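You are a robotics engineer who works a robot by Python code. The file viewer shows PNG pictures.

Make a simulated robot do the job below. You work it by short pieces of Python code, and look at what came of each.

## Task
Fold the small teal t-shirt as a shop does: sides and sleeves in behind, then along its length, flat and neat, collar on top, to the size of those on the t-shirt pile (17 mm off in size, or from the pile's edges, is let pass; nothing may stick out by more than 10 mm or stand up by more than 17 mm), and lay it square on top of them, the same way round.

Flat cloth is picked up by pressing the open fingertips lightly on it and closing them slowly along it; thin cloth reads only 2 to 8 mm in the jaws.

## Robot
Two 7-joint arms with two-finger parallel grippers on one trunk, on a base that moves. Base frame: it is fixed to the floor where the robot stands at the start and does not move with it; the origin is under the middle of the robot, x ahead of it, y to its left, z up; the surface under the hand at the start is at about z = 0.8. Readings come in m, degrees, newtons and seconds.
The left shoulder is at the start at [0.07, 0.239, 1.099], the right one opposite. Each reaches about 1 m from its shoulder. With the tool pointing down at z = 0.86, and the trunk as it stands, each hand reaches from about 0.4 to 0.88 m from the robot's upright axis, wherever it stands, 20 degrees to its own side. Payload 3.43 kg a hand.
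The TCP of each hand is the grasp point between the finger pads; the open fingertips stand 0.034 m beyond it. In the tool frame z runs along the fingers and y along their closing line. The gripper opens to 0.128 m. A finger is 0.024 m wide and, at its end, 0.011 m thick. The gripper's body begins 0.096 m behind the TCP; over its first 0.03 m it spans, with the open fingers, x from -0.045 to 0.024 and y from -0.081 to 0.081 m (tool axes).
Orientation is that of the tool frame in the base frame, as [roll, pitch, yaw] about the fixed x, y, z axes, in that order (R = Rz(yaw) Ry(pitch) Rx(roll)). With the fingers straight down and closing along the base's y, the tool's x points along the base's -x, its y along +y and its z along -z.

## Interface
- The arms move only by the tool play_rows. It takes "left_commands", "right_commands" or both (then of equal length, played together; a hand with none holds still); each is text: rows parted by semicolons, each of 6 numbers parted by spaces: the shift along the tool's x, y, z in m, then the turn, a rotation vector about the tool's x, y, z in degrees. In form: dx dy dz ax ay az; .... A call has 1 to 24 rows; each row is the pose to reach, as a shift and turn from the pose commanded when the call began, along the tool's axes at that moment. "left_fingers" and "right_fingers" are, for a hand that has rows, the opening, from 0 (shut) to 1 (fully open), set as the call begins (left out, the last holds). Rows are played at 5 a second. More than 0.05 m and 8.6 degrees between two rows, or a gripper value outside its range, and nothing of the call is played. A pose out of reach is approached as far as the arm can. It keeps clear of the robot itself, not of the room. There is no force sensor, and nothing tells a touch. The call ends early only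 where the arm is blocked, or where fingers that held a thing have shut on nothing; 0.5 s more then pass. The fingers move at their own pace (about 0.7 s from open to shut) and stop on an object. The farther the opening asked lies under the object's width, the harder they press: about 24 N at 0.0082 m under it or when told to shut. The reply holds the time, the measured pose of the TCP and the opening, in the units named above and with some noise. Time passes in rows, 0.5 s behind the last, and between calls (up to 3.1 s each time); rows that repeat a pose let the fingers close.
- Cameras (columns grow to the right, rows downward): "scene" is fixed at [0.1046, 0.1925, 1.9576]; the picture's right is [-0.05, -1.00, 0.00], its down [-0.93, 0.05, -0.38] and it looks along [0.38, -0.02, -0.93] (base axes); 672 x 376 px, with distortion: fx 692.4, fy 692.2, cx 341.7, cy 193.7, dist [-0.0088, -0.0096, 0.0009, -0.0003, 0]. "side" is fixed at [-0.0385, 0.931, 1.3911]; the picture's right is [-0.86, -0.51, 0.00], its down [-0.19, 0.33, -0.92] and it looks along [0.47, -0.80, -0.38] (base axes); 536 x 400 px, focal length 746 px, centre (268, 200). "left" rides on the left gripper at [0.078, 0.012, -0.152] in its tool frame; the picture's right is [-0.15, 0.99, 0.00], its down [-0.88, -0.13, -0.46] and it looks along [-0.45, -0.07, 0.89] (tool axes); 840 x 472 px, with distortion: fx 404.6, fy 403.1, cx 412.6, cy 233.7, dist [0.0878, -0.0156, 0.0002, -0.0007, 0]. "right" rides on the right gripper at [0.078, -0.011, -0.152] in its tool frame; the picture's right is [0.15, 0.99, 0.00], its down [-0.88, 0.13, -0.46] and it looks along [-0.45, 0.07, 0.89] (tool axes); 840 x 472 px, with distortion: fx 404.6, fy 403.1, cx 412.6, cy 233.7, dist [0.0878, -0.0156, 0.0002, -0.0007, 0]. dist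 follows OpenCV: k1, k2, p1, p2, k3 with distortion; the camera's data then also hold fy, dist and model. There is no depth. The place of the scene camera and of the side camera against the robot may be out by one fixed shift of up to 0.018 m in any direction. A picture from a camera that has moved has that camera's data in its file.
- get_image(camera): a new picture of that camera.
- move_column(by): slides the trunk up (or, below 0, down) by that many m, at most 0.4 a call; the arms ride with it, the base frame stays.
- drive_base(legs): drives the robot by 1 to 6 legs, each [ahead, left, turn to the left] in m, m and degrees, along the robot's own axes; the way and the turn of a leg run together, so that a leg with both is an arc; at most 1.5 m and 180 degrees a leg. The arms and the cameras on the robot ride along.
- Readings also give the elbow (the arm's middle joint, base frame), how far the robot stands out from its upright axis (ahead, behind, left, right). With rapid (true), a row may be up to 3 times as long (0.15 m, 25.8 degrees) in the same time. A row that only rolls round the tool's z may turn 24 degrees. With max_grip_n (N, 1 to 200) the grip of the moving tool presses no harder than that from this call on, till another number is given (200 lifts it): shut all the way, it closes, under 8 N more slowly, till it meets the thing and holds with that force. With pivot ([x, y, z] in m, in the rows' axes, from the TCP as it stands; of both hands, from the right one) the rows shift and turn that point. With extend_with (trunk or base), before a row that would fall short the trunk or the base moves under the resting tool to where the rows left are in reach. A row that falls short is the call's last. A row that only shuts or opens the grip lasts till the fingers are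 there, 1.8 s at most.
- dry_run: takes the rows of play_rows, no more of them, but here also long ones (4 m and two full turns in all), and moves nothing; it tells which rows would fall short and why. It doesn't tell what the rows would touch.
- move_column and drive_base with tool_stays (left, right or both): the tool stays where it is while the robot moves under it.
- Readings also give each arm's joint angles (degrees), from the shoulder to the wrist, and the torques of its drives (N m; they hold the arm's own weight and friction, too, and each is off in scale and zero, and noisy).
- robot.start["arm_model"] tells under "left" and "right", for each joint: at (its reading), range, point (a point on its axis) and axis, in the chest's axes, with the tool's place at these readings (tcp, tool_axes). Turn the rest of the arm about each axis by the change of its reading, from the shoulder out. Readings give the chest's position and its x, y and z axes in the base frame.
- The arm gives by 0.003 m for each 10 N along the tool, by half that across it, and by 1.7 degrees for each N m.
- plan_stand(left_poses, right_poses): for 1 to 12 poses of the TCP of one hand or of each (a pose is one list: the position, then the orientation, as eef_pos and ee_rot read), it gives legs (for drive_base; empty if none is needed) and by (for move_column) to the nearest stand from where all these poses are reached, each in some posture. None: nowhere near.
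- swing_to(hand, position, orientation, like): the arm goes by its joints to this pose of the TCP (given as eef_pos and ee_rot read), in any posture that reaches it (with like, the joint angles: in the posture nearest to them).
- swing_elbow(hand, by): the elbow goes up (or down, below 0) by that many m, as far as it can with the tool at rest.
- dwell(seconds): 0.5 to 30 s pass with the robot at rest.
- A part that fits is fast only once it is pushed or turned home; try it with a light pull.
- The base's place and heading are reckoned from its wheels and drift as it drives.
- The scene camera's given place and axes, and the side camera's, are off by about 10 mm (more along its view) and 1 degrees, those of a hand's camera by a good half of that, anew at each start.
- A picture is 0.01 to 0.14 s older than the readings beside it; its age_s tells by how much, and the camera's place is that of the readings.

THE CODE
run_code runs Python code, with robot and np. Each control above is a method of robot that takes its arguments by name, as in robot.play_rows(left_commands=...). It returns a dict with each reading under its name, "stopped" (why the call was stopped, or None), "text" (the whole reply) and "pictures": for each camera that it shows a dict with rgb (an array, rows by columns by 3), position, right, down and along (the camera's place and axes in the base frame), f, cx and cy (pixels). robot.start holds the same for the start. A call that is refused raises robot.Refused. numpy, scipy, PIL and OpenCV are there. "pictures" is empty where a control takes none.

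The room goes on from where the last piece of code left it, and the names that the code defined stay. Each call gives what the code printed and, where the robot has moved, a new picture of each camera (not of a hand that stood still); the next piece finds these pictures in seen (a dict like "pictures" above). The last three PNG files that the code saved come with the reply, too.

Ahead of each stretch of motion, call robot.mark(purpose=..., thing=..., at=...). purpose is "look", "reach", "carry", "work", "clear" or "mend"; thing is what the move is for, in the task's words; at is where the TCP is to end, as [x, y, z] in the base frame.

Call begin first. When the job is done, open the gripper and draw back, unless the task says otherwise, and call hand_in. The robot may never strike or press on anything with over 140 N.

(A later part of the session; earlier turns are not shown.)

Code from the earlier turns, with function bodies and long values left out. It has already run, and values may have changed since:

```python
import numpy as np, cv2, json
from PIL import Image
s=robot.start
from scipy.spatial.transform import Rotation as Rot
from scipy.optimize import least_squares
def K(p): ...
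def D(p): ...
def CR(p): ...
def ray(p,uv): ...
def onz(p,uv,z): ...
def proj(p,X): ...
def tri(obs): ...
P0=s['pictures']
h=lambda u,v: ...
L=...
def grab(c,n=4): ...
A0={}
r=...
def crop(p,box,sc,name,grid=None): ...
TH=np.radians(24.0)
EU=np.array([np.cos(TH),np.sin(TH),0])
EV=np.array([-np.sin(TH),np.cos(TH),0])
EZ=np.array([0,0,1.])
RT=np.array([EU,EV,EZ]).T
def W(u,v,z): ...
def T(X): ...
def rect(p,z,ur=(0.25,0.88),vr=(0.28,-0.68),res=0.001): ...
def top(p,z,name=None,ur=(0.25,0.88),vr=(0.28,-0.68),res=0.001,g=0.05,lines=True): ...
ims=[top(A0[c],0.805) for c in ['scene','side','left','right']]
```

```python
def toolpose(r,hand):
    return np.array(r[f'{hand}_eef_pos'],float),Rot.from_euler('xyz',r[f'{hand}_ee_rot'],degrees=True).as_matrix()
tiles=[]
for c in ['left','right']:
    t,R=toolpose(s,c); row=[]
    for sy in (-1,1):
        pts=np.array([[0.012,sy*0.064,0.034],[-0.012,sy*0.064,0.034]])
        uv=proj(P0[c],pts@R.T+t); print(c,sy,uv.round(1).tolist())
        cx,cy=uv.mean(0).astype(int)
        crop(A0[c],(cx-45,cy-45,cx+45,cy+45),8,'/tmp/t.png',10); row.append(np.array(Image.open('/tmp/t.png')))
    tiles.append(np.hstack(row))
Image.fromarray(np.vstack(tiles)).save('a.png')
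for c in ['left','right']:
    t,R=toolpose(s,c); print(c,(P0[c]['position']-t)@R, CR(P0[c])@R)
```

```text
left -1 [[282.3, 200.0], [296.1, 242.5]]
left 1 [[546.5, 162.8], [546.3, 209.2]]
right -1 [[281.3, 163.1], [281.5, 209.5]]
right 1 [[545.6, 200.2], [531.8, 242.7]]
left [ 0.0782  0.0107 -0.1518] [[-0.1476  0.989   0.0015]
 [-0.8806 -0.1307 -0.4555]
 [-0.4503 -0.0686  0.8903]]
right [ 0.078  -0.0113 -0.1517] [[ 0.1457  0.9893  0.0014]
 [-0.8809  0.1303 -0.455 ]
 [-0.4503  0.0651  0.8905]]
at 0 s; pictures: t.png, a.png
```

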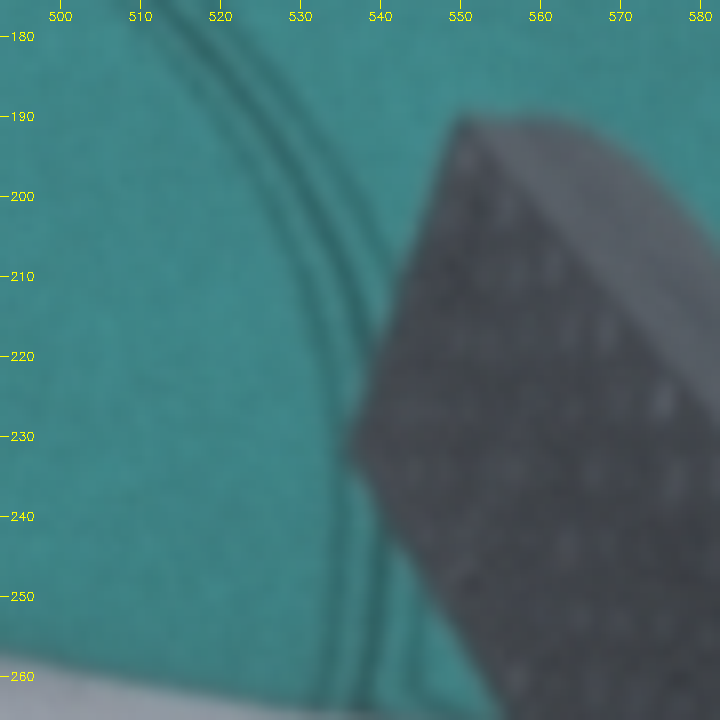

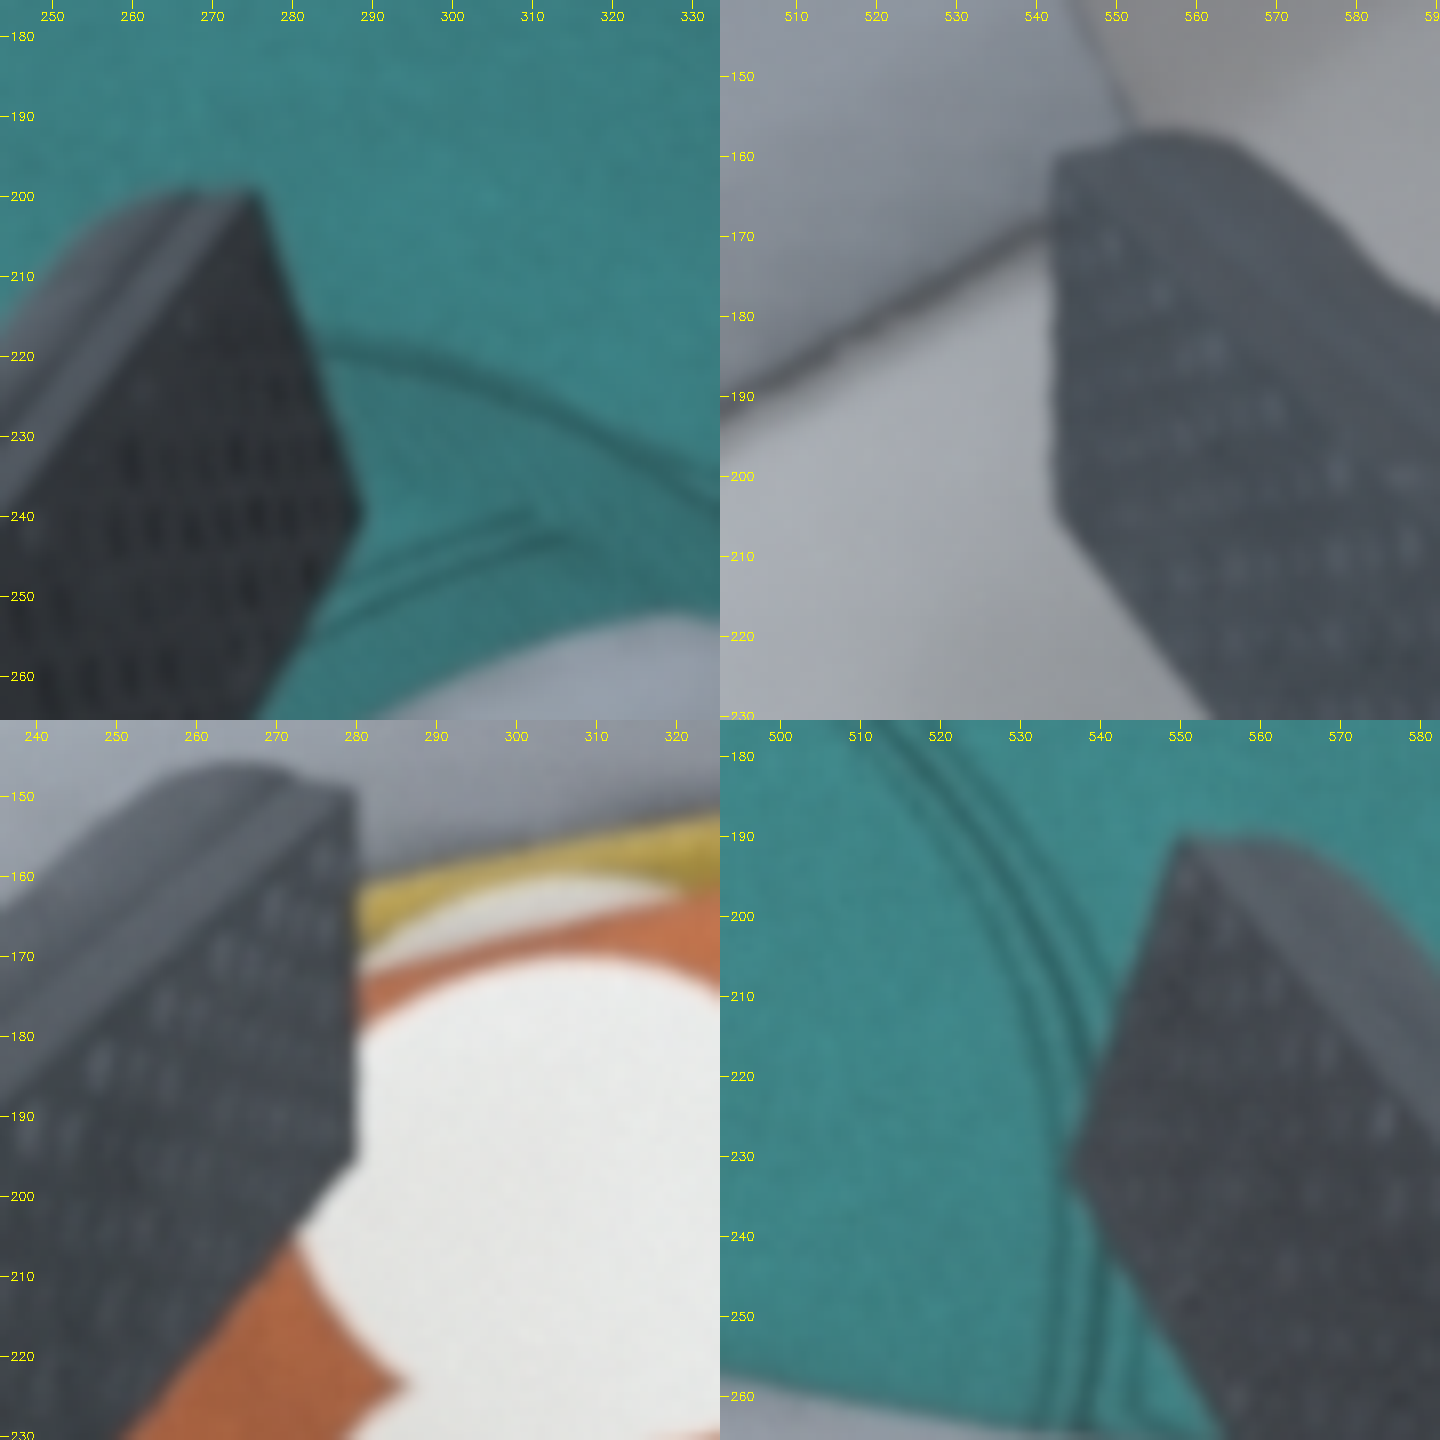

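```python
CAMS=['scene','side','left','right']
OFF={c:np.zeros(6) for c in CAMS}
def cal(p,c,off=None):
    o=OFF[c] if off is None else off
    R=CR(p); q=dict(p); q['position']=np.array(p['position'])+R.T@o[:3]
    R2=Rot.from_rotvec(o[3:]).as_matrix()@R
    q['right'],q['down'],q['along']=R2; return q
def feat(a):
    a=a.astype(np.float32); g=np.log(a[...,0]+10)
    return cv2.GaussianBlur(g,(0,0),2.0)
def match(pref,p,uv,z,half=0.016,search=0.03,res=0.0005,thr=0.9):
    # uv: table point in the reference view; returns the matching table point in p
    u,v=uv
    a=feat(rect(pref,z,(u-half+1e-9,u+half),(v+half,v-half+1e-9),res))
    rb=rect(p,z,(u-half-search+1e-9,u+half+search),(v+half+search,v-half-search+1e-9),res)
    b=feat(rb); m=cv2.matchTemplate(b,a,cv2.TM_CCOEFF_NORMED)
    i,j=np.unravel_index(m.argmax(),m.shape)
    if m[i,j]<thr or i in (0,m.shape[0]-1) or j in (0,m.shape[1]-1): return None
    if (rb[i:i+a.shape[0],j:j+a.shape[1]].sum(2)==0).any(): return None
    di=0.5*(m[i-1,j]-m[i+1,j])/(m[i-1,j]-2*m[i,j]+m[i+1,j]); dj=0.5*(m[i,j-1]-m[i,j+1])/(m[i,j-1]-2*m[i,j]+m[i,j+1])
    return (u+search-(i+di)*res, v+search-(j+dj)*res, m[i,j])
LM={'eye':(0.633,-0.100),'tail':(0.610,-0.016),'belly':(0.56,-0.068),'armL':(0.594,0.093),'armR':(0.592,-0.236),'slRlow':(0.58,-0.273),'slRtop':(0.671,-0.327),'slLlow':(0.582,0.13),'slLtop':(0.672,0.186),'neckL':(0.776,-0.017),'neckR':(0.776,-0.125),'hemL':(0.336,0.093),'hemR':(0.336,-0.236),'seamL':(0.738,0.065),'seamR':(0.736,-0.208)}
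OBS=[] # (cam, raw picture data, landmark, pixel, sigma)
def light(p): return {k:v for k,v in p.items() if k!='rgb'}
for k,uv in LM.items(): OBS.append(('scene',light(A0['scene']),k,proj(A0['scene'],W(*uv,0.805))[0],0.4))
for c in ['side','left','right']:
    for k,uv in LM.items():
        m=match(A0['scene'],A0[c],uv,0.805,thr=0.93)
        if m: print(c,k,np.round(np.array(m[:2])-uv,4),round(m[2],3)); OBS.append((c,light(A0[c]),k,proj(A0[c],W(m[0],m[1],0.805))[0],0.6))
KN=[]
def known(c,p,r,hand,pt,uv,sg): t,R=toolpose(r,hand); KN.append((c,light(p),R@np.array(pt)+t,np.array(uv),sg))
for c,d in dict(left=[(275.8,198.8),(289.3,240.3),(542.0,160.0),(542.2,205.0)],right=[(280.2,149.0),(280.3,195.6),(549.3,189.5),(535.3,231.8)]).items():
    for pt,uv in zip([(0.012,-0.064,0.034),(-0.012,-0.064,0.034),(0.012,0.064,0.034),(-0.012,0.064,0.034)],d): known(c,P0[c],s,c,pt,uv,1.2)
known('scene',P0['scene'],s,'left',(0.012,0.068,0.034),(144.2,147.3),1);known('scene',P0['scene'],s,'left',(0.012,-0.068,0.034),(235.8,143.5),1)
known('scene',P0['scene'],s,'right',(0.012,0.068,0.034),(451.3,117.0),1);known('scene',P0['scene'],s,'right',(0.012,-0.068,0.034),(541.5,113.8),1)
known('side',P0['side'],s,'right',(-0.012,-0.064,0.034),(250.3,110.0),1);known('side',P0['side'],s,'right',(0.012,-0.064,0.034),(262,111.3),1)
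def BA(verbose=True):
    names=list(LM); x0=np.concatenate([np.concatenate([OFF[c] for c in CAMS]),[0.805],np.array([LM[k] for k in names]).ravel()])
    def res(x):
        off={c:x[6*i:6*i+6] for i,c in enumerate(CAMS)}; z=x[24]; pts=dict(zip(names,x[25:].reshape(-1,2))); out=[]
        for c,p,k,uv,sg in OBS: out.append((proj(cal(p,c,off[c]),W(*pts[k],z))[0]-uv)/sg)
        for c,p,X,uv,sg in KN: out.append((proj(cal(p,c,off[c]),X)[0]-uv)/sg)
        for c in CAMS:
            sp,sr=(0.012,0.012) if c in('scene','side') else (0.004,0.007)
            out.append(off[c]/np.array([sp]*3+[sr]*3))
        return np.concatenate(out)
    f=least_squares(res,x0,loss='soft_l1',x_scale=0.001); x=f.x
    cov=np.linalg.inv(f.jac.T@f.jac)
    for i,c in enumerate(CAMS): OFF[c]=x[6*i:6*i+6]; print(c,x[6*i:6*i+3]*1000,np.degrees(x[6*i+3:6*i+6]))
    print('z',x[24],'+-',np.sqrt(cov[24,24]),'rms',np.sqrt(np.mean(f.fun**2)))
    pts=dict(zip(names,x[25:].reshape(-1,2)))
    if verbose:
        print({k:v.round(4).tolist() for k,v in pts.items()})
        rr=f.fun[:2*(len(OBS)+len(KN))].reshape(-1,2)
        for o,e in zip(OBS+KN,rr):
            if np.abs(e).max()>2: print('  big',o[0],o[2],e)
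    return x[24],pts
ZC,PT=BA()
```

```text
side eye [ 0.0012 -0.0131] 0.989
side tail [ 0.0005 -0.0131] 0.996
side belly [ 0.0019 -0.0131] 0.999
side armL [-0.0018 -0.0094] 0.933
side armR [ 0.0029 -0.0111] 0.945
side slRlow [ 0.0024 -0.0197] 0.984
side neckL [-0.001  -0.0085] 0.989
side neckR [ 0.0003 -0.008 ] 0.962
side hemR [ 0.0039 -0.0144] 0.987
side seamL [-0.0005 -0.0117] 0.989
side seamR [-0.0004 -0.0137] 0.994
left eye [ 0.014  -0.0172] 0.994
left tail [ 0.0128 -0.0153] 0.998
left belly [ 0.0127 -0.0164] 0.999
left armL [ 0.0135 -0.0143] 0.975
left armR [ 0.0149 -0.0203] 0.991
left slRtop [ 0.0163 -0.0245] 0.958
left slLtop [ 0.012  -0.0135] 0.997
left neckL [ 0.0149 -0.0134] 0.998
left seamL [ 0.0135 -0.0135] 0.998
right eye [ 0.0137 -0.0101] 0.994
right tail [ 0.0133 -0.0089] 0.996
right belly [ 0.0131 -0.0092] 0.999
right armR [ 0.0124 -0.0129] 0.996
right slRlow [ 0.0126 -0.0134] 0.995
right slRtop [ 0.014  -0.0141] 0.964
right neckL [ 0.015  -0.0116] 0.991
right seamL [ 0.0138 -0.008 ] 0.994
right seamR [ 0.0151 -0.0122] 0.998
scene [-8.2071 -0.7014  0.0172] [-0.8291 -0.527   0.3387]
side [-10.1602  -5.1492 -11.3779] [ 0.2307  0.1477 -0.3379]
left [0.5435 1.3649 1.5274] [-0.0685 -0.5315 -0.2288]
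right [-0.3687  5.7096  3.6429] [-0.0414  0.0299  0.4445]
z 0.8033223191241856 +- 0.0016656540566441307 rms 0.7498260180630633
{'eye': [0.6509, -0.1128], 'tail': [0.6268, -0.0279], 'belly': [0.577, -0.0804], 'armL': [0.6106, 0.0819], 'armR': [0.6108, -0.2505], 'slRlow': [0.5983, -0.289], 'slRtop': [0.6912, -0.3435], 'slLlow': [0.5975, 0.1192], 'slLtop': [0.6878, 0.1756], 'neckL': [0.795, -0.0284], 'neckR': [0.7961, -0.1376], 'hemL': [0.3503, 0.0816], 'hemR': [0.352, -0.2502], 'seamL': [0.7553, 0.0544], 'seamR': [0.756, -0.2222]}
  big side armL [-1.564  -2.1832]
  big side seamR [-2.6059  0.7456]
  big right neckL [ 3.2507 -0.0713]
at 0 s; pictures: none, as the robot has not moved
```

```python
C0={c:cal(A0[c],c) for c in CAMS}
ims=[top(C0[c],ZC) for c in ['scene','side','left','right']]
Image.fromarray(np.vstack([np.hstack(ims[:2]),np.hstack(ims[2:])])).save('a.png')
for k,(a,b) in dict(eye=((516.7,87.8),(295.5,244.3)),tail=((482.5,111.3),(368.3,213.5)),beak=((534,82.3),(263,248.3)),neck=((441.5,48.5),(403,325.5)),sh=((432.5,62.5),(426.5,306))).items():
    X,e=tri([(C0['scene'],a),(C0['right'],b)]); print(k,T(X),e)
ims=[top(C0[c],0.845,ur=(0.5,0.86),vr=(-0.3,-0.62),res=0.0005,g=0.02) for c in ['scene','right']]
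Image.fromarray(np.hstack(ims)).save('b.png')
# wall foot (skirting) on the floor
for uv in [h(232,663),h(388,589)]: print('floor',T(onz(C0['scene'],uv,0.0)))
```

```text
eye [ 0.6412 -0.4787  0.8353] [0.0005, 0.0005]
tail [ 0.6217 -0.3882  0.8477] [0.0003, 0.0003]
beak [ 0.633  -0.5094  0.8442] [0.0007, 0.0007]
neck [ 0.7859 -0.3992  0.8271] [0.0004, 0.0004]
sh [ 0.7606 -0.3633  0.8344] [0.0016, 0.0016]
floor [0.8161 0.5089 0.    ]
floor [0.8167 0.2719 0.    ]
at 0 s; pictures: a.png, b.png
```

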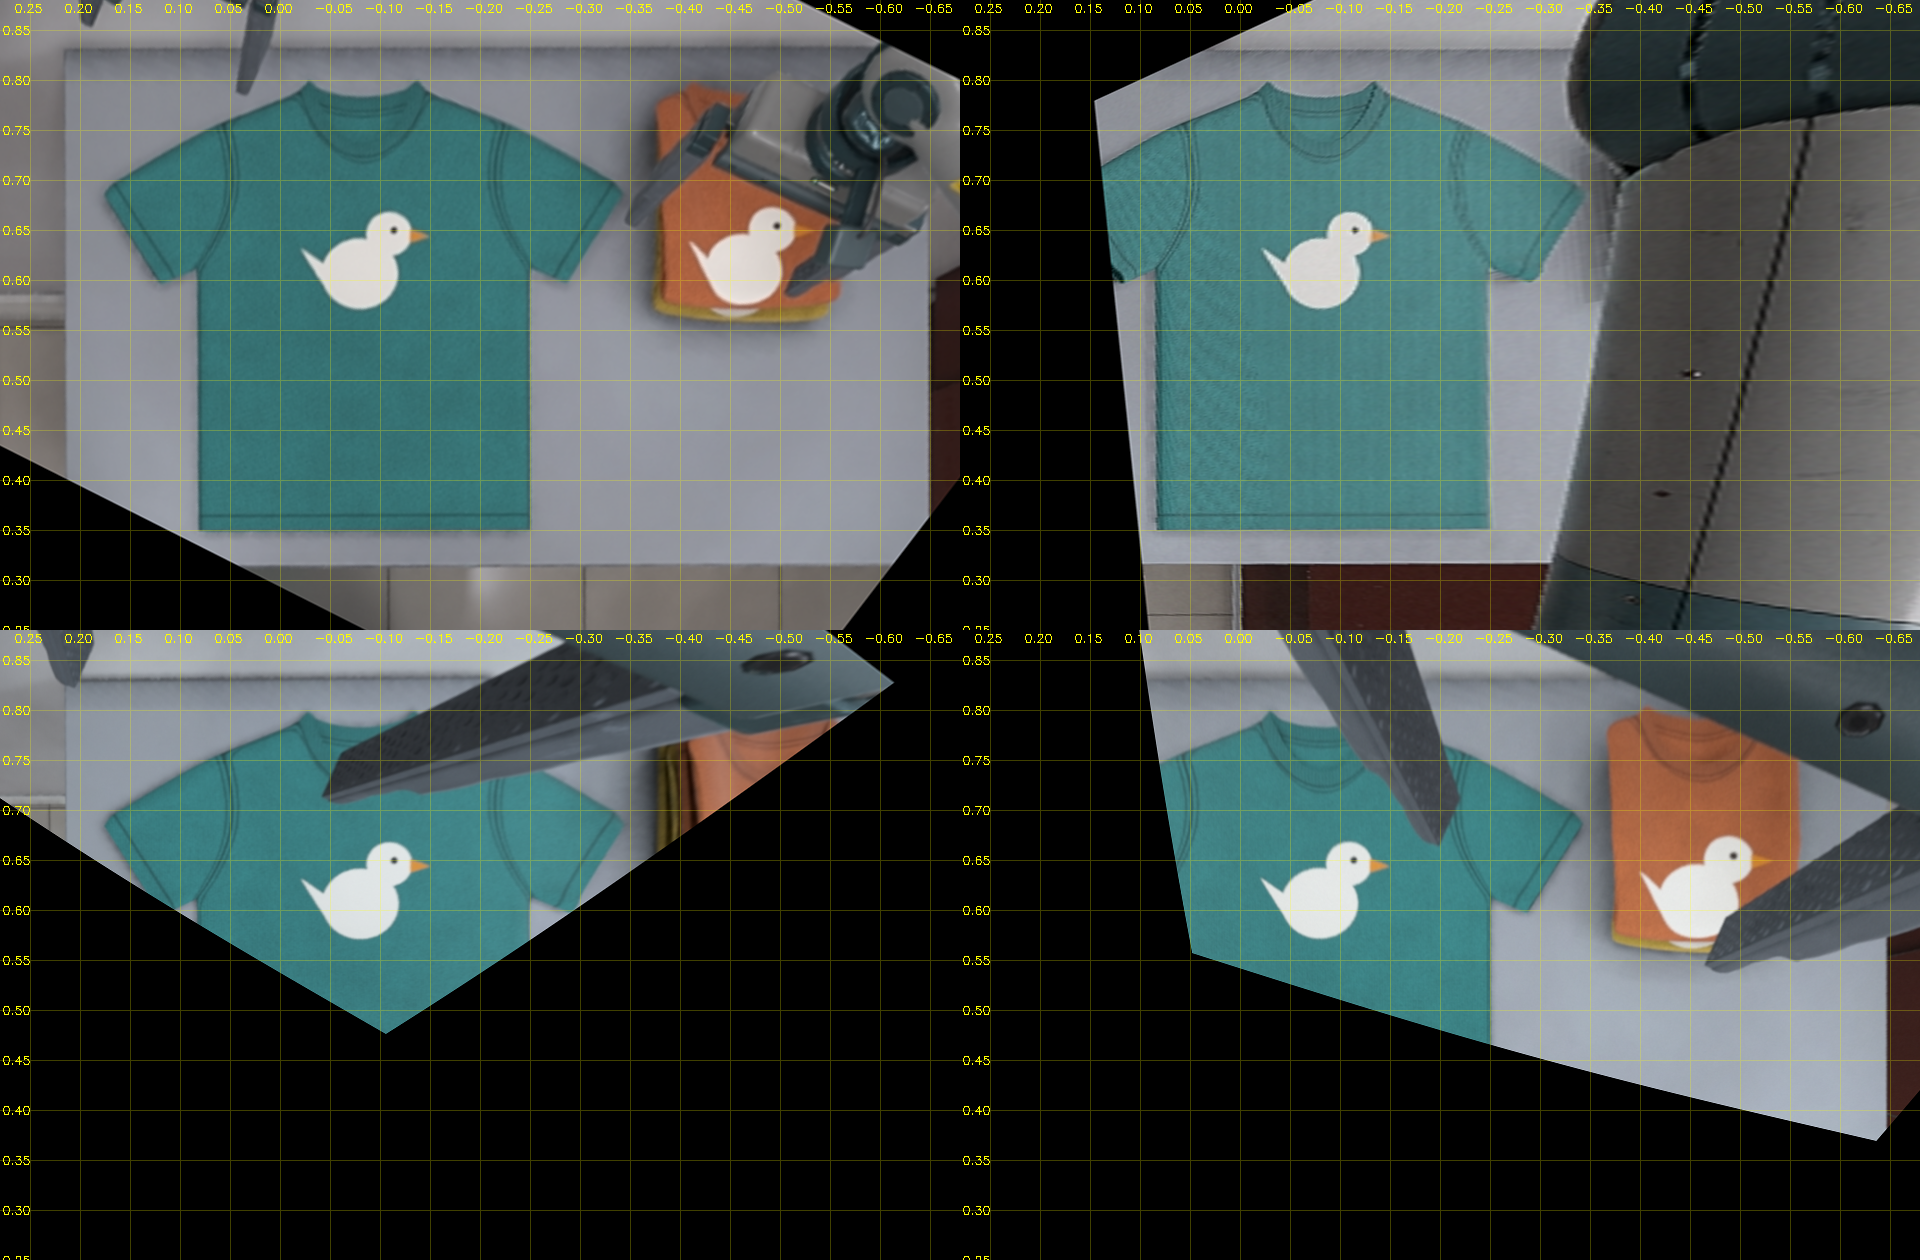

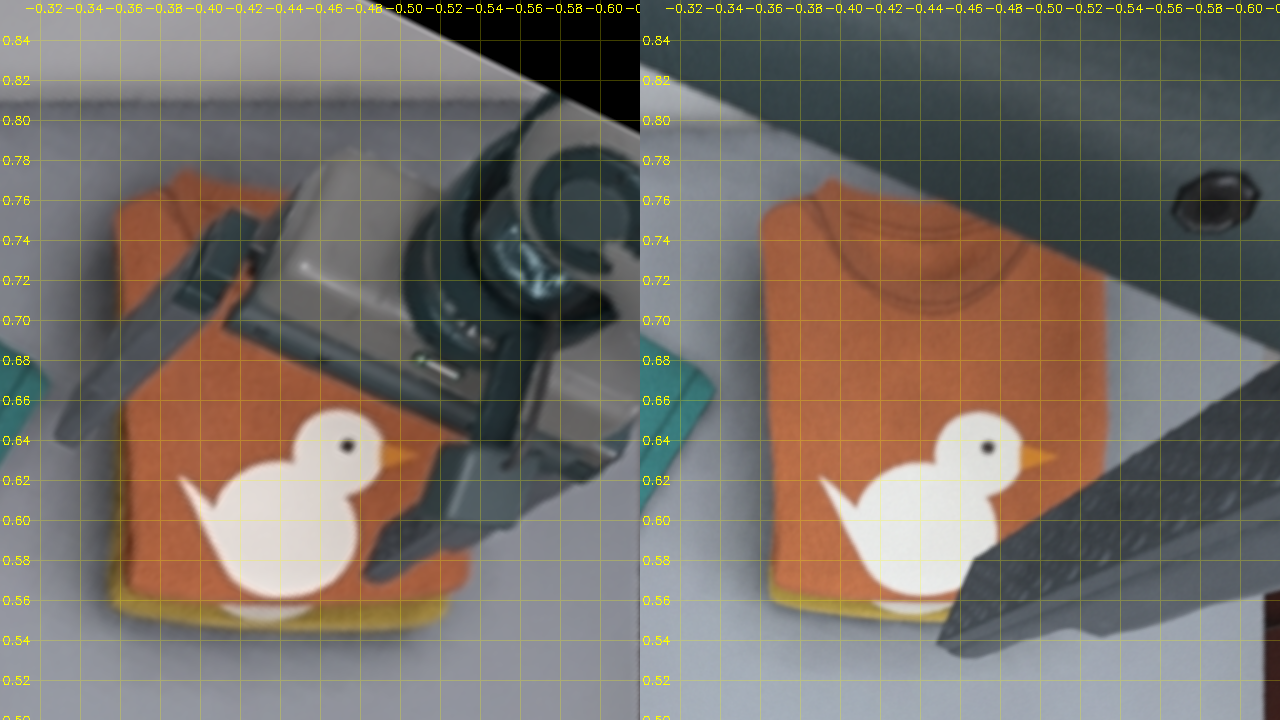

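```python
from scipy.spatial.transform import Slerp
AM=s['arm_model']
def FK(hand,q,r=None):
    r=r or s; m=AM[hand]; Rc=np.array(r['chest axes'],float).T; pc=np.array(r['chest position'],float)
    R=np.eye(3);t=np.zeros(3);pts=[];axs=[]
    for i in range(7):
        p=np.array(m['point'][i]);a=np.array(m['axis'][i]);a=a/np.linalg.norm(a)
        pts.append(R@p+t);axs.append(R@a)
        Ri=Rot.from_rotvec(a*np.radians(q[i]-m['at'][i])).as_matrix()
        t=t+R@(p-Ri@p);R=R@Ri
    tcp=R@np.array(m['tcp'])+t;Rt=R@np.array(m['tool_axes']).T
    return Rc@tcp+pc,Rc@Rt,np.array(pts)@Rc.T+pc,np.array(axs)@Rc.T
a=np.array(Image.fromarray(A0['scene']['rgb']).resize((672*3,376*3),Image.BICUBIC))
for hand in ['left','right']:
    t,R,pts,axs=FK(hand,s[f'{hand}_joint angles']); print(hand,t,T(pts))
    c=pts[5];ax=axs[5]; e1=np.cross(ax,EZ);e1/=np.linalg.norm(e1);e2=np.cross(ax,e1)
    for d,col in [(-0.05,(255,0,0)),(0,(255,255,0)),(0.05,(0,255,0))]:
        ring=np.array([c+d*ax+0.05*(np.cos(k)*e1+np.sin(k)*e2) for k in np.linspace(0,6.3,40)])
        cv2.polylines(a,[((proj(C0['scene'],ring)+.5)*3).astype(np.int32)],False,col,1)
    cv2.polylines(a,[((proj(C0['scene'],np.vstack([pts[3:],t]))+.5)*3).astype(np.int32)],False,(255,0,255),1)
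Image.fromarray(a).save('a.png')
for uv in [h(1203,165),h(1270,250)]: print('cabinet',T(onz(C0['scene'],uv,0.0)))
for uv in [(370,358),(530,370)]: print('cab side',T(onz(C0['side'],uv,0.0)))
```

```text
left [0.6037 0.398  1.0446] [[0.1304 0.1207 1.0989]
 [0.1613 0.1902 1.0989]
 [0.2634 0.2586 1.1366]
 [0.5186 0.3906 1.2288]
 [0.5985 0.3147 1.252 ]
 [0.7124 0.1183 1.2806]
 [0.7127 0.1182 1.2256]]
right [ 0.6188 -0.0712  1.0751] [[-0.0025 -0.1777  1.099 ]
 [-0.0334 -0.2472  1.099 ]
 [ 0.05   -0.3341  1.1438]
 [ 0.2671 -0.5133  1.2521]
 [ 0.3661 -0.4666  1.2785]
 [ 0.5357 -0.3165  1.311 ]
 [ 0.5358 -0.3166  1.2561]]
cabinet [ 0.8795 -1.204   0.    ]
cabinet [ 0.6988 -1.2082  0.    ]
cab side [ 0.2591 -1.1597  0.    ]
cab side [-0.2367 -1.1458  0.    ]
at 0 s; pictures: none, as the robot has not moved
```

View /workdir/runs/start0/a.png

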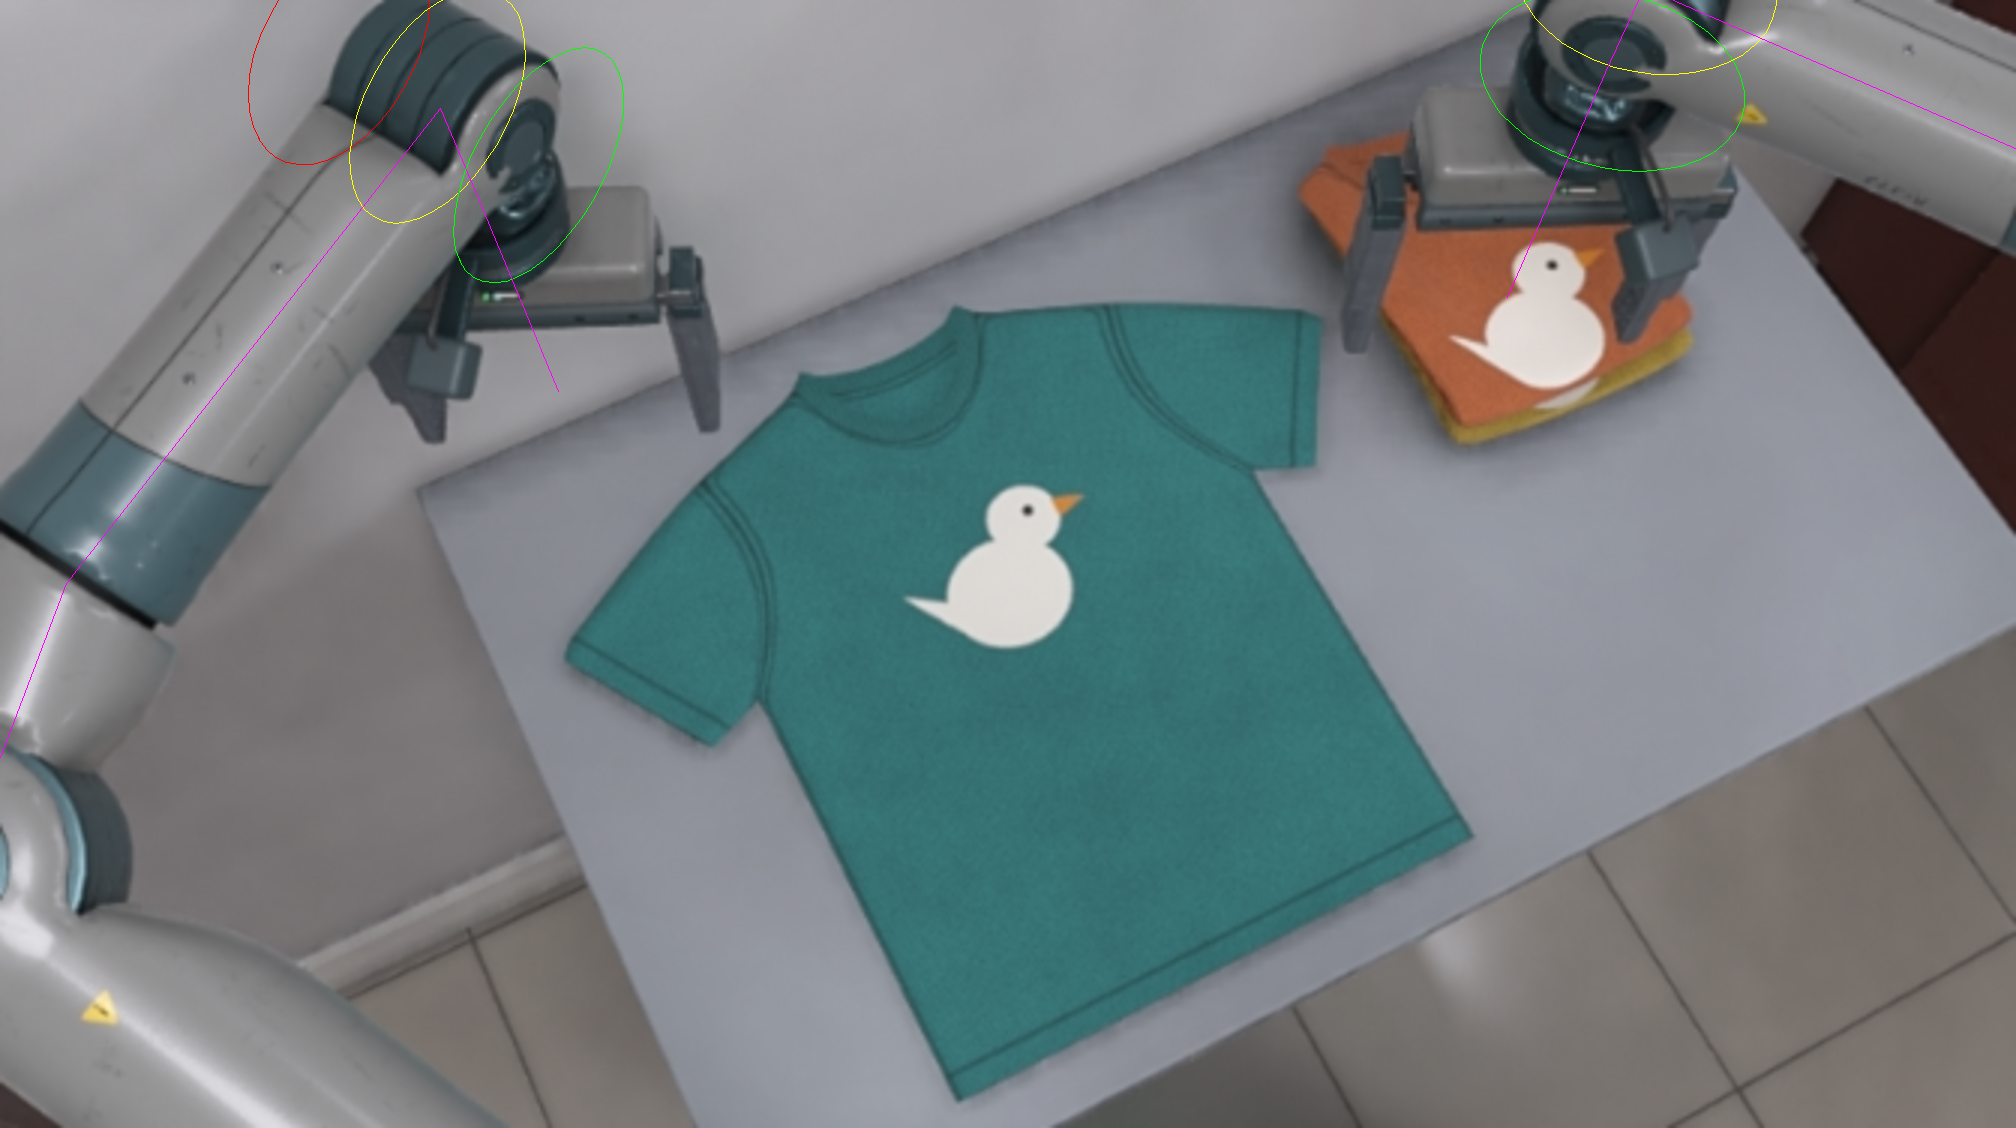

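```python
TIP=0.034
def ori(psi,ldir=0,lean=0):
    p=np.radians(psi); x=np.array([np.cos(p),np.sin(p),0]); z=np.array([0,0,-1.]); R=np.array([x,np.cross(z,x),z]).T
    d=np.array([np.cos(np.radians(ldir)),np.sin(np.radians(ldir)),0])
    return RT@Rot.from_rotvec(np.cross(EZ,d)*np.radians(lean)).as_matrix()@R
def pose(u,v,z,psi,ldir=0,lean=0):
    # (u,v,z) is the point between the fingertips, table frame
    R=ori(psi,ldir,lean); return W(u,v,z)-TIP*R[:,2],R
CMD={hd:toolpose(s,hd) for hd in ['left','right']}
def rows(hand,poses,base=None):
    t0,R0=base or CMD[hand]; out=[]
    for t,R in poses:
        d=R0.T@(t-t0); a=Rot.from_matrix(R0.T@R).as_rotvec(degrees=True)
        out.append(' '.join(f'{x:.5f}' for x in d)+' '+' '.join(f'{x:.3f}' for x in a))
    return '; '.join(out)
def dry(Lp=None,Rp=None):
    kw={}
    if Lp: kw['left_commands']=rows('left',Lp)
    if Rp: kw['right_commands']=rows('right',Rp)
    try: r=robot.dry_run(**kw); print(r['text']); return r
    except robot.Refused as e: print('refused',e)
ZT=0.801
def hang(cu,cv,z,ang,lean,half=0.194):
    e=np.array([np.cos(np.radians(ang)),np.sin(np.radians(ang))])
    return pose(cu+half*e[0],cv+half*e[1],z,180+ang,ang+90,lean),pose(cu-half*e[0],cv-half*e[1],z,ang,ang+90,lean)
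Lp=[pose(0.73,0.0,0.95,168),pose(0.754,-0.173,0.9,180),pose(0.754,-0.173,ZT,180)]
Rp=[pose(0.45,-0.26,0.98,80),pose(0.366,-0.173,0.9,0),pose(0.366,-0.173,ZT,0)]
for a in [(0.56,-0.13,1.0,0,0),(0.56,-0.09,1.17,20,0),(0.62,-0.09,1.17,55,10),(0.76,-0.09,1.16,90,25),(0.6,-0.09,0.98,90,35),(0.42,-0.09,0.815,90,45)]:
    l,r_=hang(*a);Lp.append(l);Rp.append(r_)
r=dry(Lp,Rp); print({k:v for k,v in r.items() if k not in('text','pictures')})
```

```text
left hand would fall short: row 8, 9 (row 8: joint 3, 7 at its end (1 is at the shoulder); short by 0.113 m and 6.0 degrees; the last pose is in reach with the trunk moved by 0.2 m; with extend_with the robot looks for a place from which the rows are in reach)
right hand would fall short: row 9 (row 9: joint 4 at its end (1 is at the shoulder); short by 0.05 m and 2.0 degrees; the last pose is in reach with the trunk moved by 0.1 m; with extend_with the robot looks for a place from which the rows are in reach)
{'stopped': None, 'left hand would fall short': 'row 8, 9 (row 8: joint 3, 7 at its end (1 is at the shoulder); short by 0.113 m and 6.0 degrees; the last pose is in reach with the trunk moved by 0.2 m; with extend_with the robot looks for a place from which the rows are in reach)', 'right hand would fall short': 'row 9 (row 9: joint 4 at its end (1 is at the shoulder); short by 0.05 m and 2.0 degrees; the last pose is in reach with the trunk moved by 0.1 m; with extend_with the robot looks for a place from which the rows are in reach)'}
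at 0 s; pictures: scene, side
```

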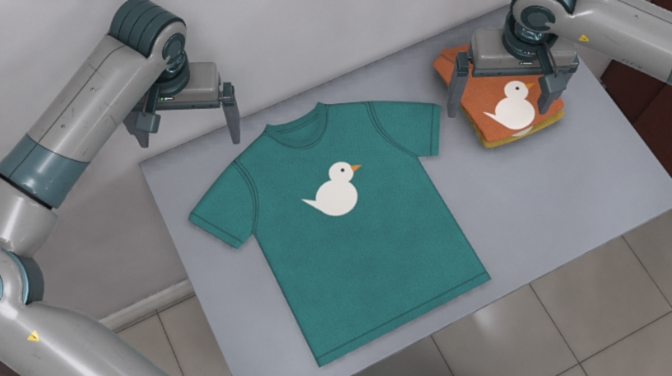

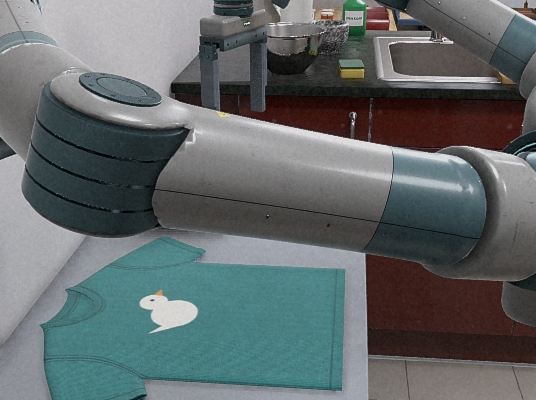

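```python
def fkc(hand,q):
    m=AM[hand]; R=np.eye(3);t=np.zeros(3);pts=[];axs=[]
    for i in range(7):
        p=MP[hand][i];a=MA[hand][i]
        pts.append(R@p+t);axs.append(R@a)
        th=np.radians(q[i]-m['at'][i]); Kx=MK[hand][i]
        Ri=np.eye(3)+np.sin(th)*Kx+(1-np.cos(th))*Kx@Kx
        t=t+R@(p-Ri@p);R=R@Ri
    return R@np.array(m['tcp'])+t,R@np.array(m['tool_axes']).T,np.array(pts),np.array(axs)
MP={hd:np.array(AM[hd]['point']) for hd in AM}; MA={hd:np.array(AM[hd]['axis'])/np.linalg.norm(AM[hd]['axis'],axis=1)[:,None] for hd in AM}
MK={hd:[np.array([[0,-a[2],a[1]],[a[2],0,-a[0]],[-a[1],a[0],0]]) for a in MA[hd]] for hd in AM}
RNG={hd:np.array(AM[hd]['range']) for hd in AM}
def ik(hand,t,R,q,it=40):
    q=np.array(q,float); lo,hi=RNG[hand].T; mid=(lo+hi)/2; hw=(hi-lo)/2
    for k in range(it):
        tt,RR,pts,axs=fkc(hand,q)
        e=np.concatenate([t-tt,0.3*Rot.from_matrix(R@RR.T).as_rotvec()])
        J=np.vstack([np.cross(axs,tt-pts).T,0.3*axs.T]); Jp=J.T@np.linalg.inv(J@J.T+1e-4*np.eye(6))
        x=(q-mid)/hw; g=-0.25*x**5*(k<it-6)
        dq=Jp@e+(np.eye(7)-np.linalg.pinv(J)@J)@g
        dq*=min(1,0.3/max(1e-9,np.abs(dq).max())); q=np.clip(q+np.degrees(dq),lo,hi)
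    tt,RR,pts,axs=fkc(hand,q)
    return q,np.linalg.norm(t-tt)+0.3*Rot.from_matrix(R@RR.T).magnitude(),pts
def interp(a,b,f):
    return a[0]+(b[0]-a[0])*f, a[1]@Rot.from_rotvec(Rot.from_matrix(a[1].T@b[1]).as_rotvec()*f).as_matrix()
def study(stand,seq,show=True):
    bu,bv,hd_,dz=stand; pc=W(bu,bv,1.0986+dz); Rc=Rot.from_euler('z',hd_,degrees=True).as_matrix()
    q={hd:s[f'{hd}_joint angles'] for hd in AM}; last={hd:(pc+Rc@fkc(hd,q[hd])[0],Rc@fkc(hd,q[hd])[1]) for hd in AM}; worst=999
    for name,l,r_ in seq:
        o=f'{name:10s}'
        for hd,p in (('left',l),('right',r_)):
            for f in (0.34,0.67,1):
                t,R=interp(last[hd],p,f); q[hd],e,pts=ik(hd,Rc.T@(t-pc),Rc.T@R,q[hd],it=14 if f<1 else 30)
            last[hd]=p; m=np.minimum(q[hd]-RNG[hd][:,0],RNG[hd][:,1]-q[hd]); worst=min(worst,m.min()-1000*e)
            o+=f' | {q[hd].round().astype(int)} m{m.min():.0f}@{m.argmin()+1} e{e*1000:.0f} el{T(pc+Rc@pts[3]).round(2)}'
        if show: print(o)
    return worst
seq=[('pre',pose(0.73,0,0.95,168),pose(0.45,-0.26,0.98,80)),('pick',pose(0.754,-0.173,ZT,180),pose(0.366,-0.173,ZT,0))]
for n,a in [('up',(0.56,-0.09,1.17,20,0)),('turn',(0.62,-0.09,1.17,55,15)),('far',(0.77,-0.09,1.16,90,35)),('mid',(0.6,-0.09,0.98,90,35)),('end',(0.42,-0.09,0.815,90,35))]: seq.append((n,*hang(*a)))
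seq+=[('pick2',pose(0.735,0.02,ZT,270),pose(0.655,-0.28,ZT,90)),('rel2',pose(0.44,0.02,0.82,270,180,30),pose(0.52,-0.28,0.82,90,180,30)),
('x',pose(0.55,-0.1,0.95,180),pose(0.45,-0.28,0.92,135)),('x',pose(0.55,-0.2,0.95,90),pose(0.43,-0.28,0.92,180)),
('pick3',pose(0.565,-0.29,ZT,0,0,8),pose(0.445,-0.29,ZT,180,180,8)),('rel3',pose(0.565,0.11,0.82,0,80,35),pose(0.445,0.11,0.82,180,100,35)),
('x',pose(0.58,0,0.92,0),pose(0.42,0,0.92,90)),
('pick4',pose(0.565,-0.08,ZT,0,0,10),pose(0.445,-0.08,ZT,0,180,10)),
('far4',pose(0.78,-0.39,1.07,90,165,42),pose(0.78,-0.51,1.07,90,195,42)),('end4',pose(0.565,-0.39,0.86,90,165,42),pose(0.565,-0.51,0.86,90,195,42))]
for st in [(0,0,0,0.2),(-0.08,-0.12,0,0.15),(-0.08,-0.15,20,0.15)]:
    print(st); print(study(st,seq))
```

```text
(0, 0, 0, 0.2)
pre        | [ 84  42 -93  85  86 -83  55] m32@6 e0 el[0.57 0.3  1.27] | [  93   24 -103  111  -91   78  -16] m33@4 e0 el[ 0.27 -0.54  1.32]
pick       | [ 69  12 -84  43  75 -77  56] m35@2 e0 el[0.55 0.08 1.16] | [  69   17 -106  115 -117   80   80] m29@4 e0 el[ 0.28 -0.49  1.15]
up         | [107  37 -98  78 103 -95  84] m20@6 e0 el[0.57 0.26 1.4 ] | [116  15 -94 120 -66  80  57] m24@4 e0 el[ 0.27 -0.48  1.48]
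turn       | [106  58 -92 101  93 -87 123] m28@6 e0 el[0.52 0.41 1.37] | [ 116   17 -101  108  -82   82    9] m33@6 e0 el[ 0.27 -0.49  1.48]
far        | [ 87  60 -73 115  61 -95 163] m9@7 e0 el[0.52 0.42 1.3 ] | [  99   11  -94   72 -103   64  -48] m34@2 e0 el[ 0.33 -0.46  1.37]
mid        | [  24   44  -27  143   25 -115  158] m0@6 e30 el[0.42 0.39 1.02] | [  82   27  -96  111 -132   68  -21] m32@5 e0 el[ 0.25 -0.56  1.24]
end        | [-29   0  -8 144 -21 -86 115] m0@4 e29 el[-0.01  0.26  0.91] | [  46   39  -88  128 -164   76  -22] m0@5 e4 el[ 0.09 -0.58  1.06]
pick2      | [  36    2   10   76   -5 -112  103] m3@6 e0 el[0.42 0.09 0.97] | [ 72   0 -95  46 -99  74 -66] m23@2 e0 el[ 0.35 -0.38  1.17]
rel2       | [-16  -8 -15 140 -28 -98 112] m4@4 e0 el[0.05 0.16 0.88] | [  63   30  -96  112 -147   68  -21] m17@5 e0 el[ 0.2  -0.56  1.12]
x          | [ 74  34 -82 110  78 -94  99] m21@6 e0 el[0.57 0.24 1.21] | [  85   26 -102  109  -99   79  -74] m35@4 e0 el[ 0.26 -0.55  1.26]
x          | [ 86  21 -97  97  85 -82  11] m33@6 e0 el[0.58 0.13 1.27] | [  86   27 -103  113  -99   78 -117] m31@4 e0 el[ 0.25 -0.56  1.27]
pick3      | [  69    5  -91   60   81  -79 -100] m28@2 e0 el[0.52 0.03 1.15] | [  72   28 -105  109 -120   70 -116] m35@4 e0 el[ 0.23 -0.56  1.17]
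rel3       | [  36   72  -66  107   98  -44 -138] m34@7 e0 el[0.41 0.51 1.18] | [  56  -23 -108   58 -126  114 -100] m0@2 e308 el[ 0.33 -0.19  1.08]
x          | [ 77  47 -91 114  78 -84 -89] m30@4 e0 el[0.56 0.34 1.23] | [  85   -8 -103  103  -98   80   -1] m15@2 e0 el[ 0.38 -0.33  1.25]
pick4      | [ 67  34 -91  93  80 -78 -96] m37@6 e0 el[0.56 0.24 1.15] | [  70    3 -107  105 -125   78   85] m26@2 e0 el[ 0.33 -0.4   1.14]
far4       | [ 84   0 -83  59  42 -78  -4] m23@2 e0 el[ 0.53 -0.01  1.26] | [ 86  25 -85  53 -85  49 -90] m48@2 e0 el[ 0.27 -0.55  1.27]
end4       | [ 63  -4 -94  80  22 -89  23] m19@2 e0 el[ 0.48 -0.02  1.11] | [  59   50  -81   92 -115   35  -68] m49@5 e0 el[ 0.07 -0.63  1.15]
-308.35010625298946
(-0.08, -0.12, 0, 0.15)
pre        | [ 88  49 -92  72  90 -87  35] m28@6 e0 el[0.48 0.22 1.24] | [  99    4 -101   93  -81   79  -17] m27@2 e0 el[ 0.27 -0.54  1.31]
pick       | [ 73  21 -82  40  79 -79  42] m36@6 e0 el[0.49 0.03 1.14] | [  77   -2 -105   99 -105   78   80] m21@2 e0 el[ 0.28 -0.49  1.15]
up         | [ 110   41 -100   59  101 -101   62] m14@6 e0 el[0.48 0.17 1.37] | [120  -3 -94  94 -60  83  51] m20@2 e0 el[ 0.24 -0.46  1.46]
turn       | [110  62 -92  81  95 -92  99] m23@6 e0 el[0.42 0.31 1.33] | [ 118   -2 -100   83  -75   85    4] m21@2 e0 el[ 0.25 -0.48  1.45]
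far        | [ 97  68 -79  98  67 -86 142] m29@6 e0 el[0.4  0.35 1.28] | [102 -15 -91  35 -96  66 -62] m8@2 e0 el[ 0.3  -0.4   1.33]
mid        | [ 53  81 -60 133  48 -81 168] m4@7 e0 el[0.32 0.42 1.21] | [  92    8 -100   94 -122   66  -17] m31@2 e0 el[ 0.26 -0.56  1.26]
end        | [-25  22  12 144   9 -94 122] m0@4 e53 el[0.02 0.28 0.88] | [  72   16 -108  120 -152   79    2] m12@5 e0 el[ 0.21 -0.61  1.11]
pick2      | [ 50  38 -37  64  52 -97 123] m18@6 e0 el[0.44 0.18 1.05] | [ 74 -23 -93   2 -95  77 -82] m0@2 e120 el[ 0.3  -0.34  1.15]
rel2       | [  -7   19   -3  144    3 -111  125] m0@4 e12 el[0.12 0.21 0.84] | [ 122  -23 -106    2 -108   96 -172] m0@2 e1161 el[ 0.26 -0.32  1.44]
x          | [ 85  50 -88 109  87 -89  83] m26@6 e0 el[0.47 0.23 1.23] | [ 101  -23  -98    2 -100   97 -172] m0@2 e552 el[ 0.3  -0.34  1.32]
x          | [ 91  37 -96 100  90 -85  -3] m30@6 e0 el[0.5  0.13 1.25] | [  93  -23  -90    2  -93   91 -172] m0@2 e313 el[ 0.31 -0.34  1.27]
pick3      | [  74   21  -91   71   86  -81 -106] m34@6 e0 el[0.49 0.02 1.14] | [  97  -23  -85    2  -88   90 -172] m0@2 e401 el[ 0.31 -0.34  1.3 ]
rel3       | [  27   77  -46   91  114  -61 -160] m12@7 e0 el[0.31 0.42 1.15] | [  71  -23  -89    2  -92   68 -172] m0@2 e719 el[ 0.29 -0.33  1.13]
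x          | [  77   61  -83  107   83  -88 -110] m27@6 e0 el[0.43 0.3  1.2 ] | [ 102  -23 -101    2 -103  101 -172] m0@2 e1000 el[ 0.3  -0.34  1.32]
pick4      | [  71   47  -89   91   86  -81 -112] m34@6 e0 el[0.47 0.22 1.15] | [ 115  -23  -80    2  -84  115 -172] m0@2 e1486 el[ 0.27 -0.33  1.42]
far4       | [ 87  15 -82  68  48 -76 -11] m38@2 e0 el[ 0.49 -0.03  1.24] | [ 145  -23  -84    2  -89  112 -172] m0@2 e1124 el[ 0.16 -0.27  1.56]
end4       | [ 71  15 -95  99  28 -88  23] m27@6 e0 el[ 0.47 -0.02  1.11] | [ 141  -23  -98    2 -103  106 -172] m0@2 e1275 el[ 0.18 -0.29  1.54]
-1486.0610981684183
(-0.08, -0.15, 20, 0.15)
pre        | [ 87  17 -90  45  89 -88  19] m27@6 e0 el[0.43 0.15 1.23] | [  99   26 -102  110  -85   80   -1] m34@4 e0 el[ 0.35 -0.58  1.31]
pick       | [ 76 -14 -83   2  78 -76  20] m0@4 e52 el[ 0.39 -0.08  1.16] | [  77   15 -104  112 -109   79   96] m32@4 e0 el[ 0.37 -0.5   1.15]
up         | [ 103    2  -77   14   80 -106   36] m9@6 e5 el[0.42 0.04 1.35] | [120  14 -95 107 -61  84  67] m31@6 e0 el[ 0.33 -0.49  1.46]
turn       | [104  32 -87  60  96 -90  88] m25@6 e0 el[0.38 0.26 1.34] | [ 121   18 -103   99  -76   87   19] m28@6 e0 el[ 0.32 -0.52  1.46]
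far        | [ 96  40 -79  81  68 -80 134] m35@6 e0 el[0.36 0.31 1.29] | [ 105   16  -96   69 -103   70  -38] m39@2 e0 el[ 0.37 -0.51  1.35]
mid        | [ 55  50 -52 120  45 -91 148] m24@6 e0 el[0.28 0.38 1.1 ] | [  92   29 -101  111 -127   75   -4] m33@4 e0 el[ 0.34 -0.6   1.26]
end        | [ -3  30 -14 139  12 -95 124] m5@4 e0 el[0.03 0.29 0.87] | [  71   30 -111  132 -157   89   17] m7@5 e0 el[ 0.32 -0.61  1.11]
pick2      | [ 67   8 -41  29  40 -89 106] m26@6 e0 el[0.41 0.09 1.1 ] | [ 77   9 -96  51 -95  76 -51] m32@2 e0 el[ 0.38 -0.46  1.15]
rel2       | [  11   22  -27  134    9 -108  129] m7@6 e0 el[0.12 0.22 0.86] | [  75   29 -104  115 -142   77    3] m22@5 e0 el[ 0.33 -0.6   1.14]
x          | [ 89  25 -93  93  89 -86  72] m29@6 e0 el[0.41 0.21 1.24] | [  91   28 -101  110  -93   80  -57] m34@4 e0 el[ 0.35 -0.6   1.25]
x          | [ 91  13 -96  83  92 -84 -15] m31@6 e0 el[0.43 0.11 1.25] | [  91   29 -101  114  -93   80  -99] m30@4 e0 el[ 0.34 -0.6   1.25]
pick3      | [  74   -7  -90   46   84  -84 -123] m16@2 e0 el[ 0.4  -0.03  1.13] | [  77   30 -103  112 -116   76  -96] m32@4 e0 el[ 0.33 -0.61  1.16]
rel3       | [  51   48  -55   74  100  -80 -161] m11@7 e0 el[0.27 0.37 1.07] | [  68  -23 -104   32 -114  110 -105] m0@2 e404 el[ 0.33 -0.22  1.1 ]
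x          | [  86   35  -93   91   87  -85 -120] m30@6 e0 el[0.39 0.27 1.22] | [  90   -8 -100   87  -89   80    1] m15@2 e0 el[ 0.39 -0.33  1.25]
pick4      | [  75   21  -93   73   88  -83 -124] m32@6 e0 el[0.41 0.18 1.14] | [  78    2 -105   96 -114   78   96] m25@2 e0 el[ 0.39 -0.41  1.15]
far4       | [ 89 -13 -81  41  52 -65 -26] m10@2 e0 el[ 0.4  -0.07  1.25] | [ 92  42 -90  72 -99  51 -60] m57@3 e0 el[ 0.29 -0.68  1.26]
end4       | [ 67  -4 -92  86  25 -82   8] m19@2 e0 el[ 0.39 -0.01  1.08] | [  52   61  -71  112 -138   48  -34] m26@5 e0 el[ 0.13 -0.77  1.12]
-403.98428622204403
at 0 s; pictures: none, as the robot has not moved
```

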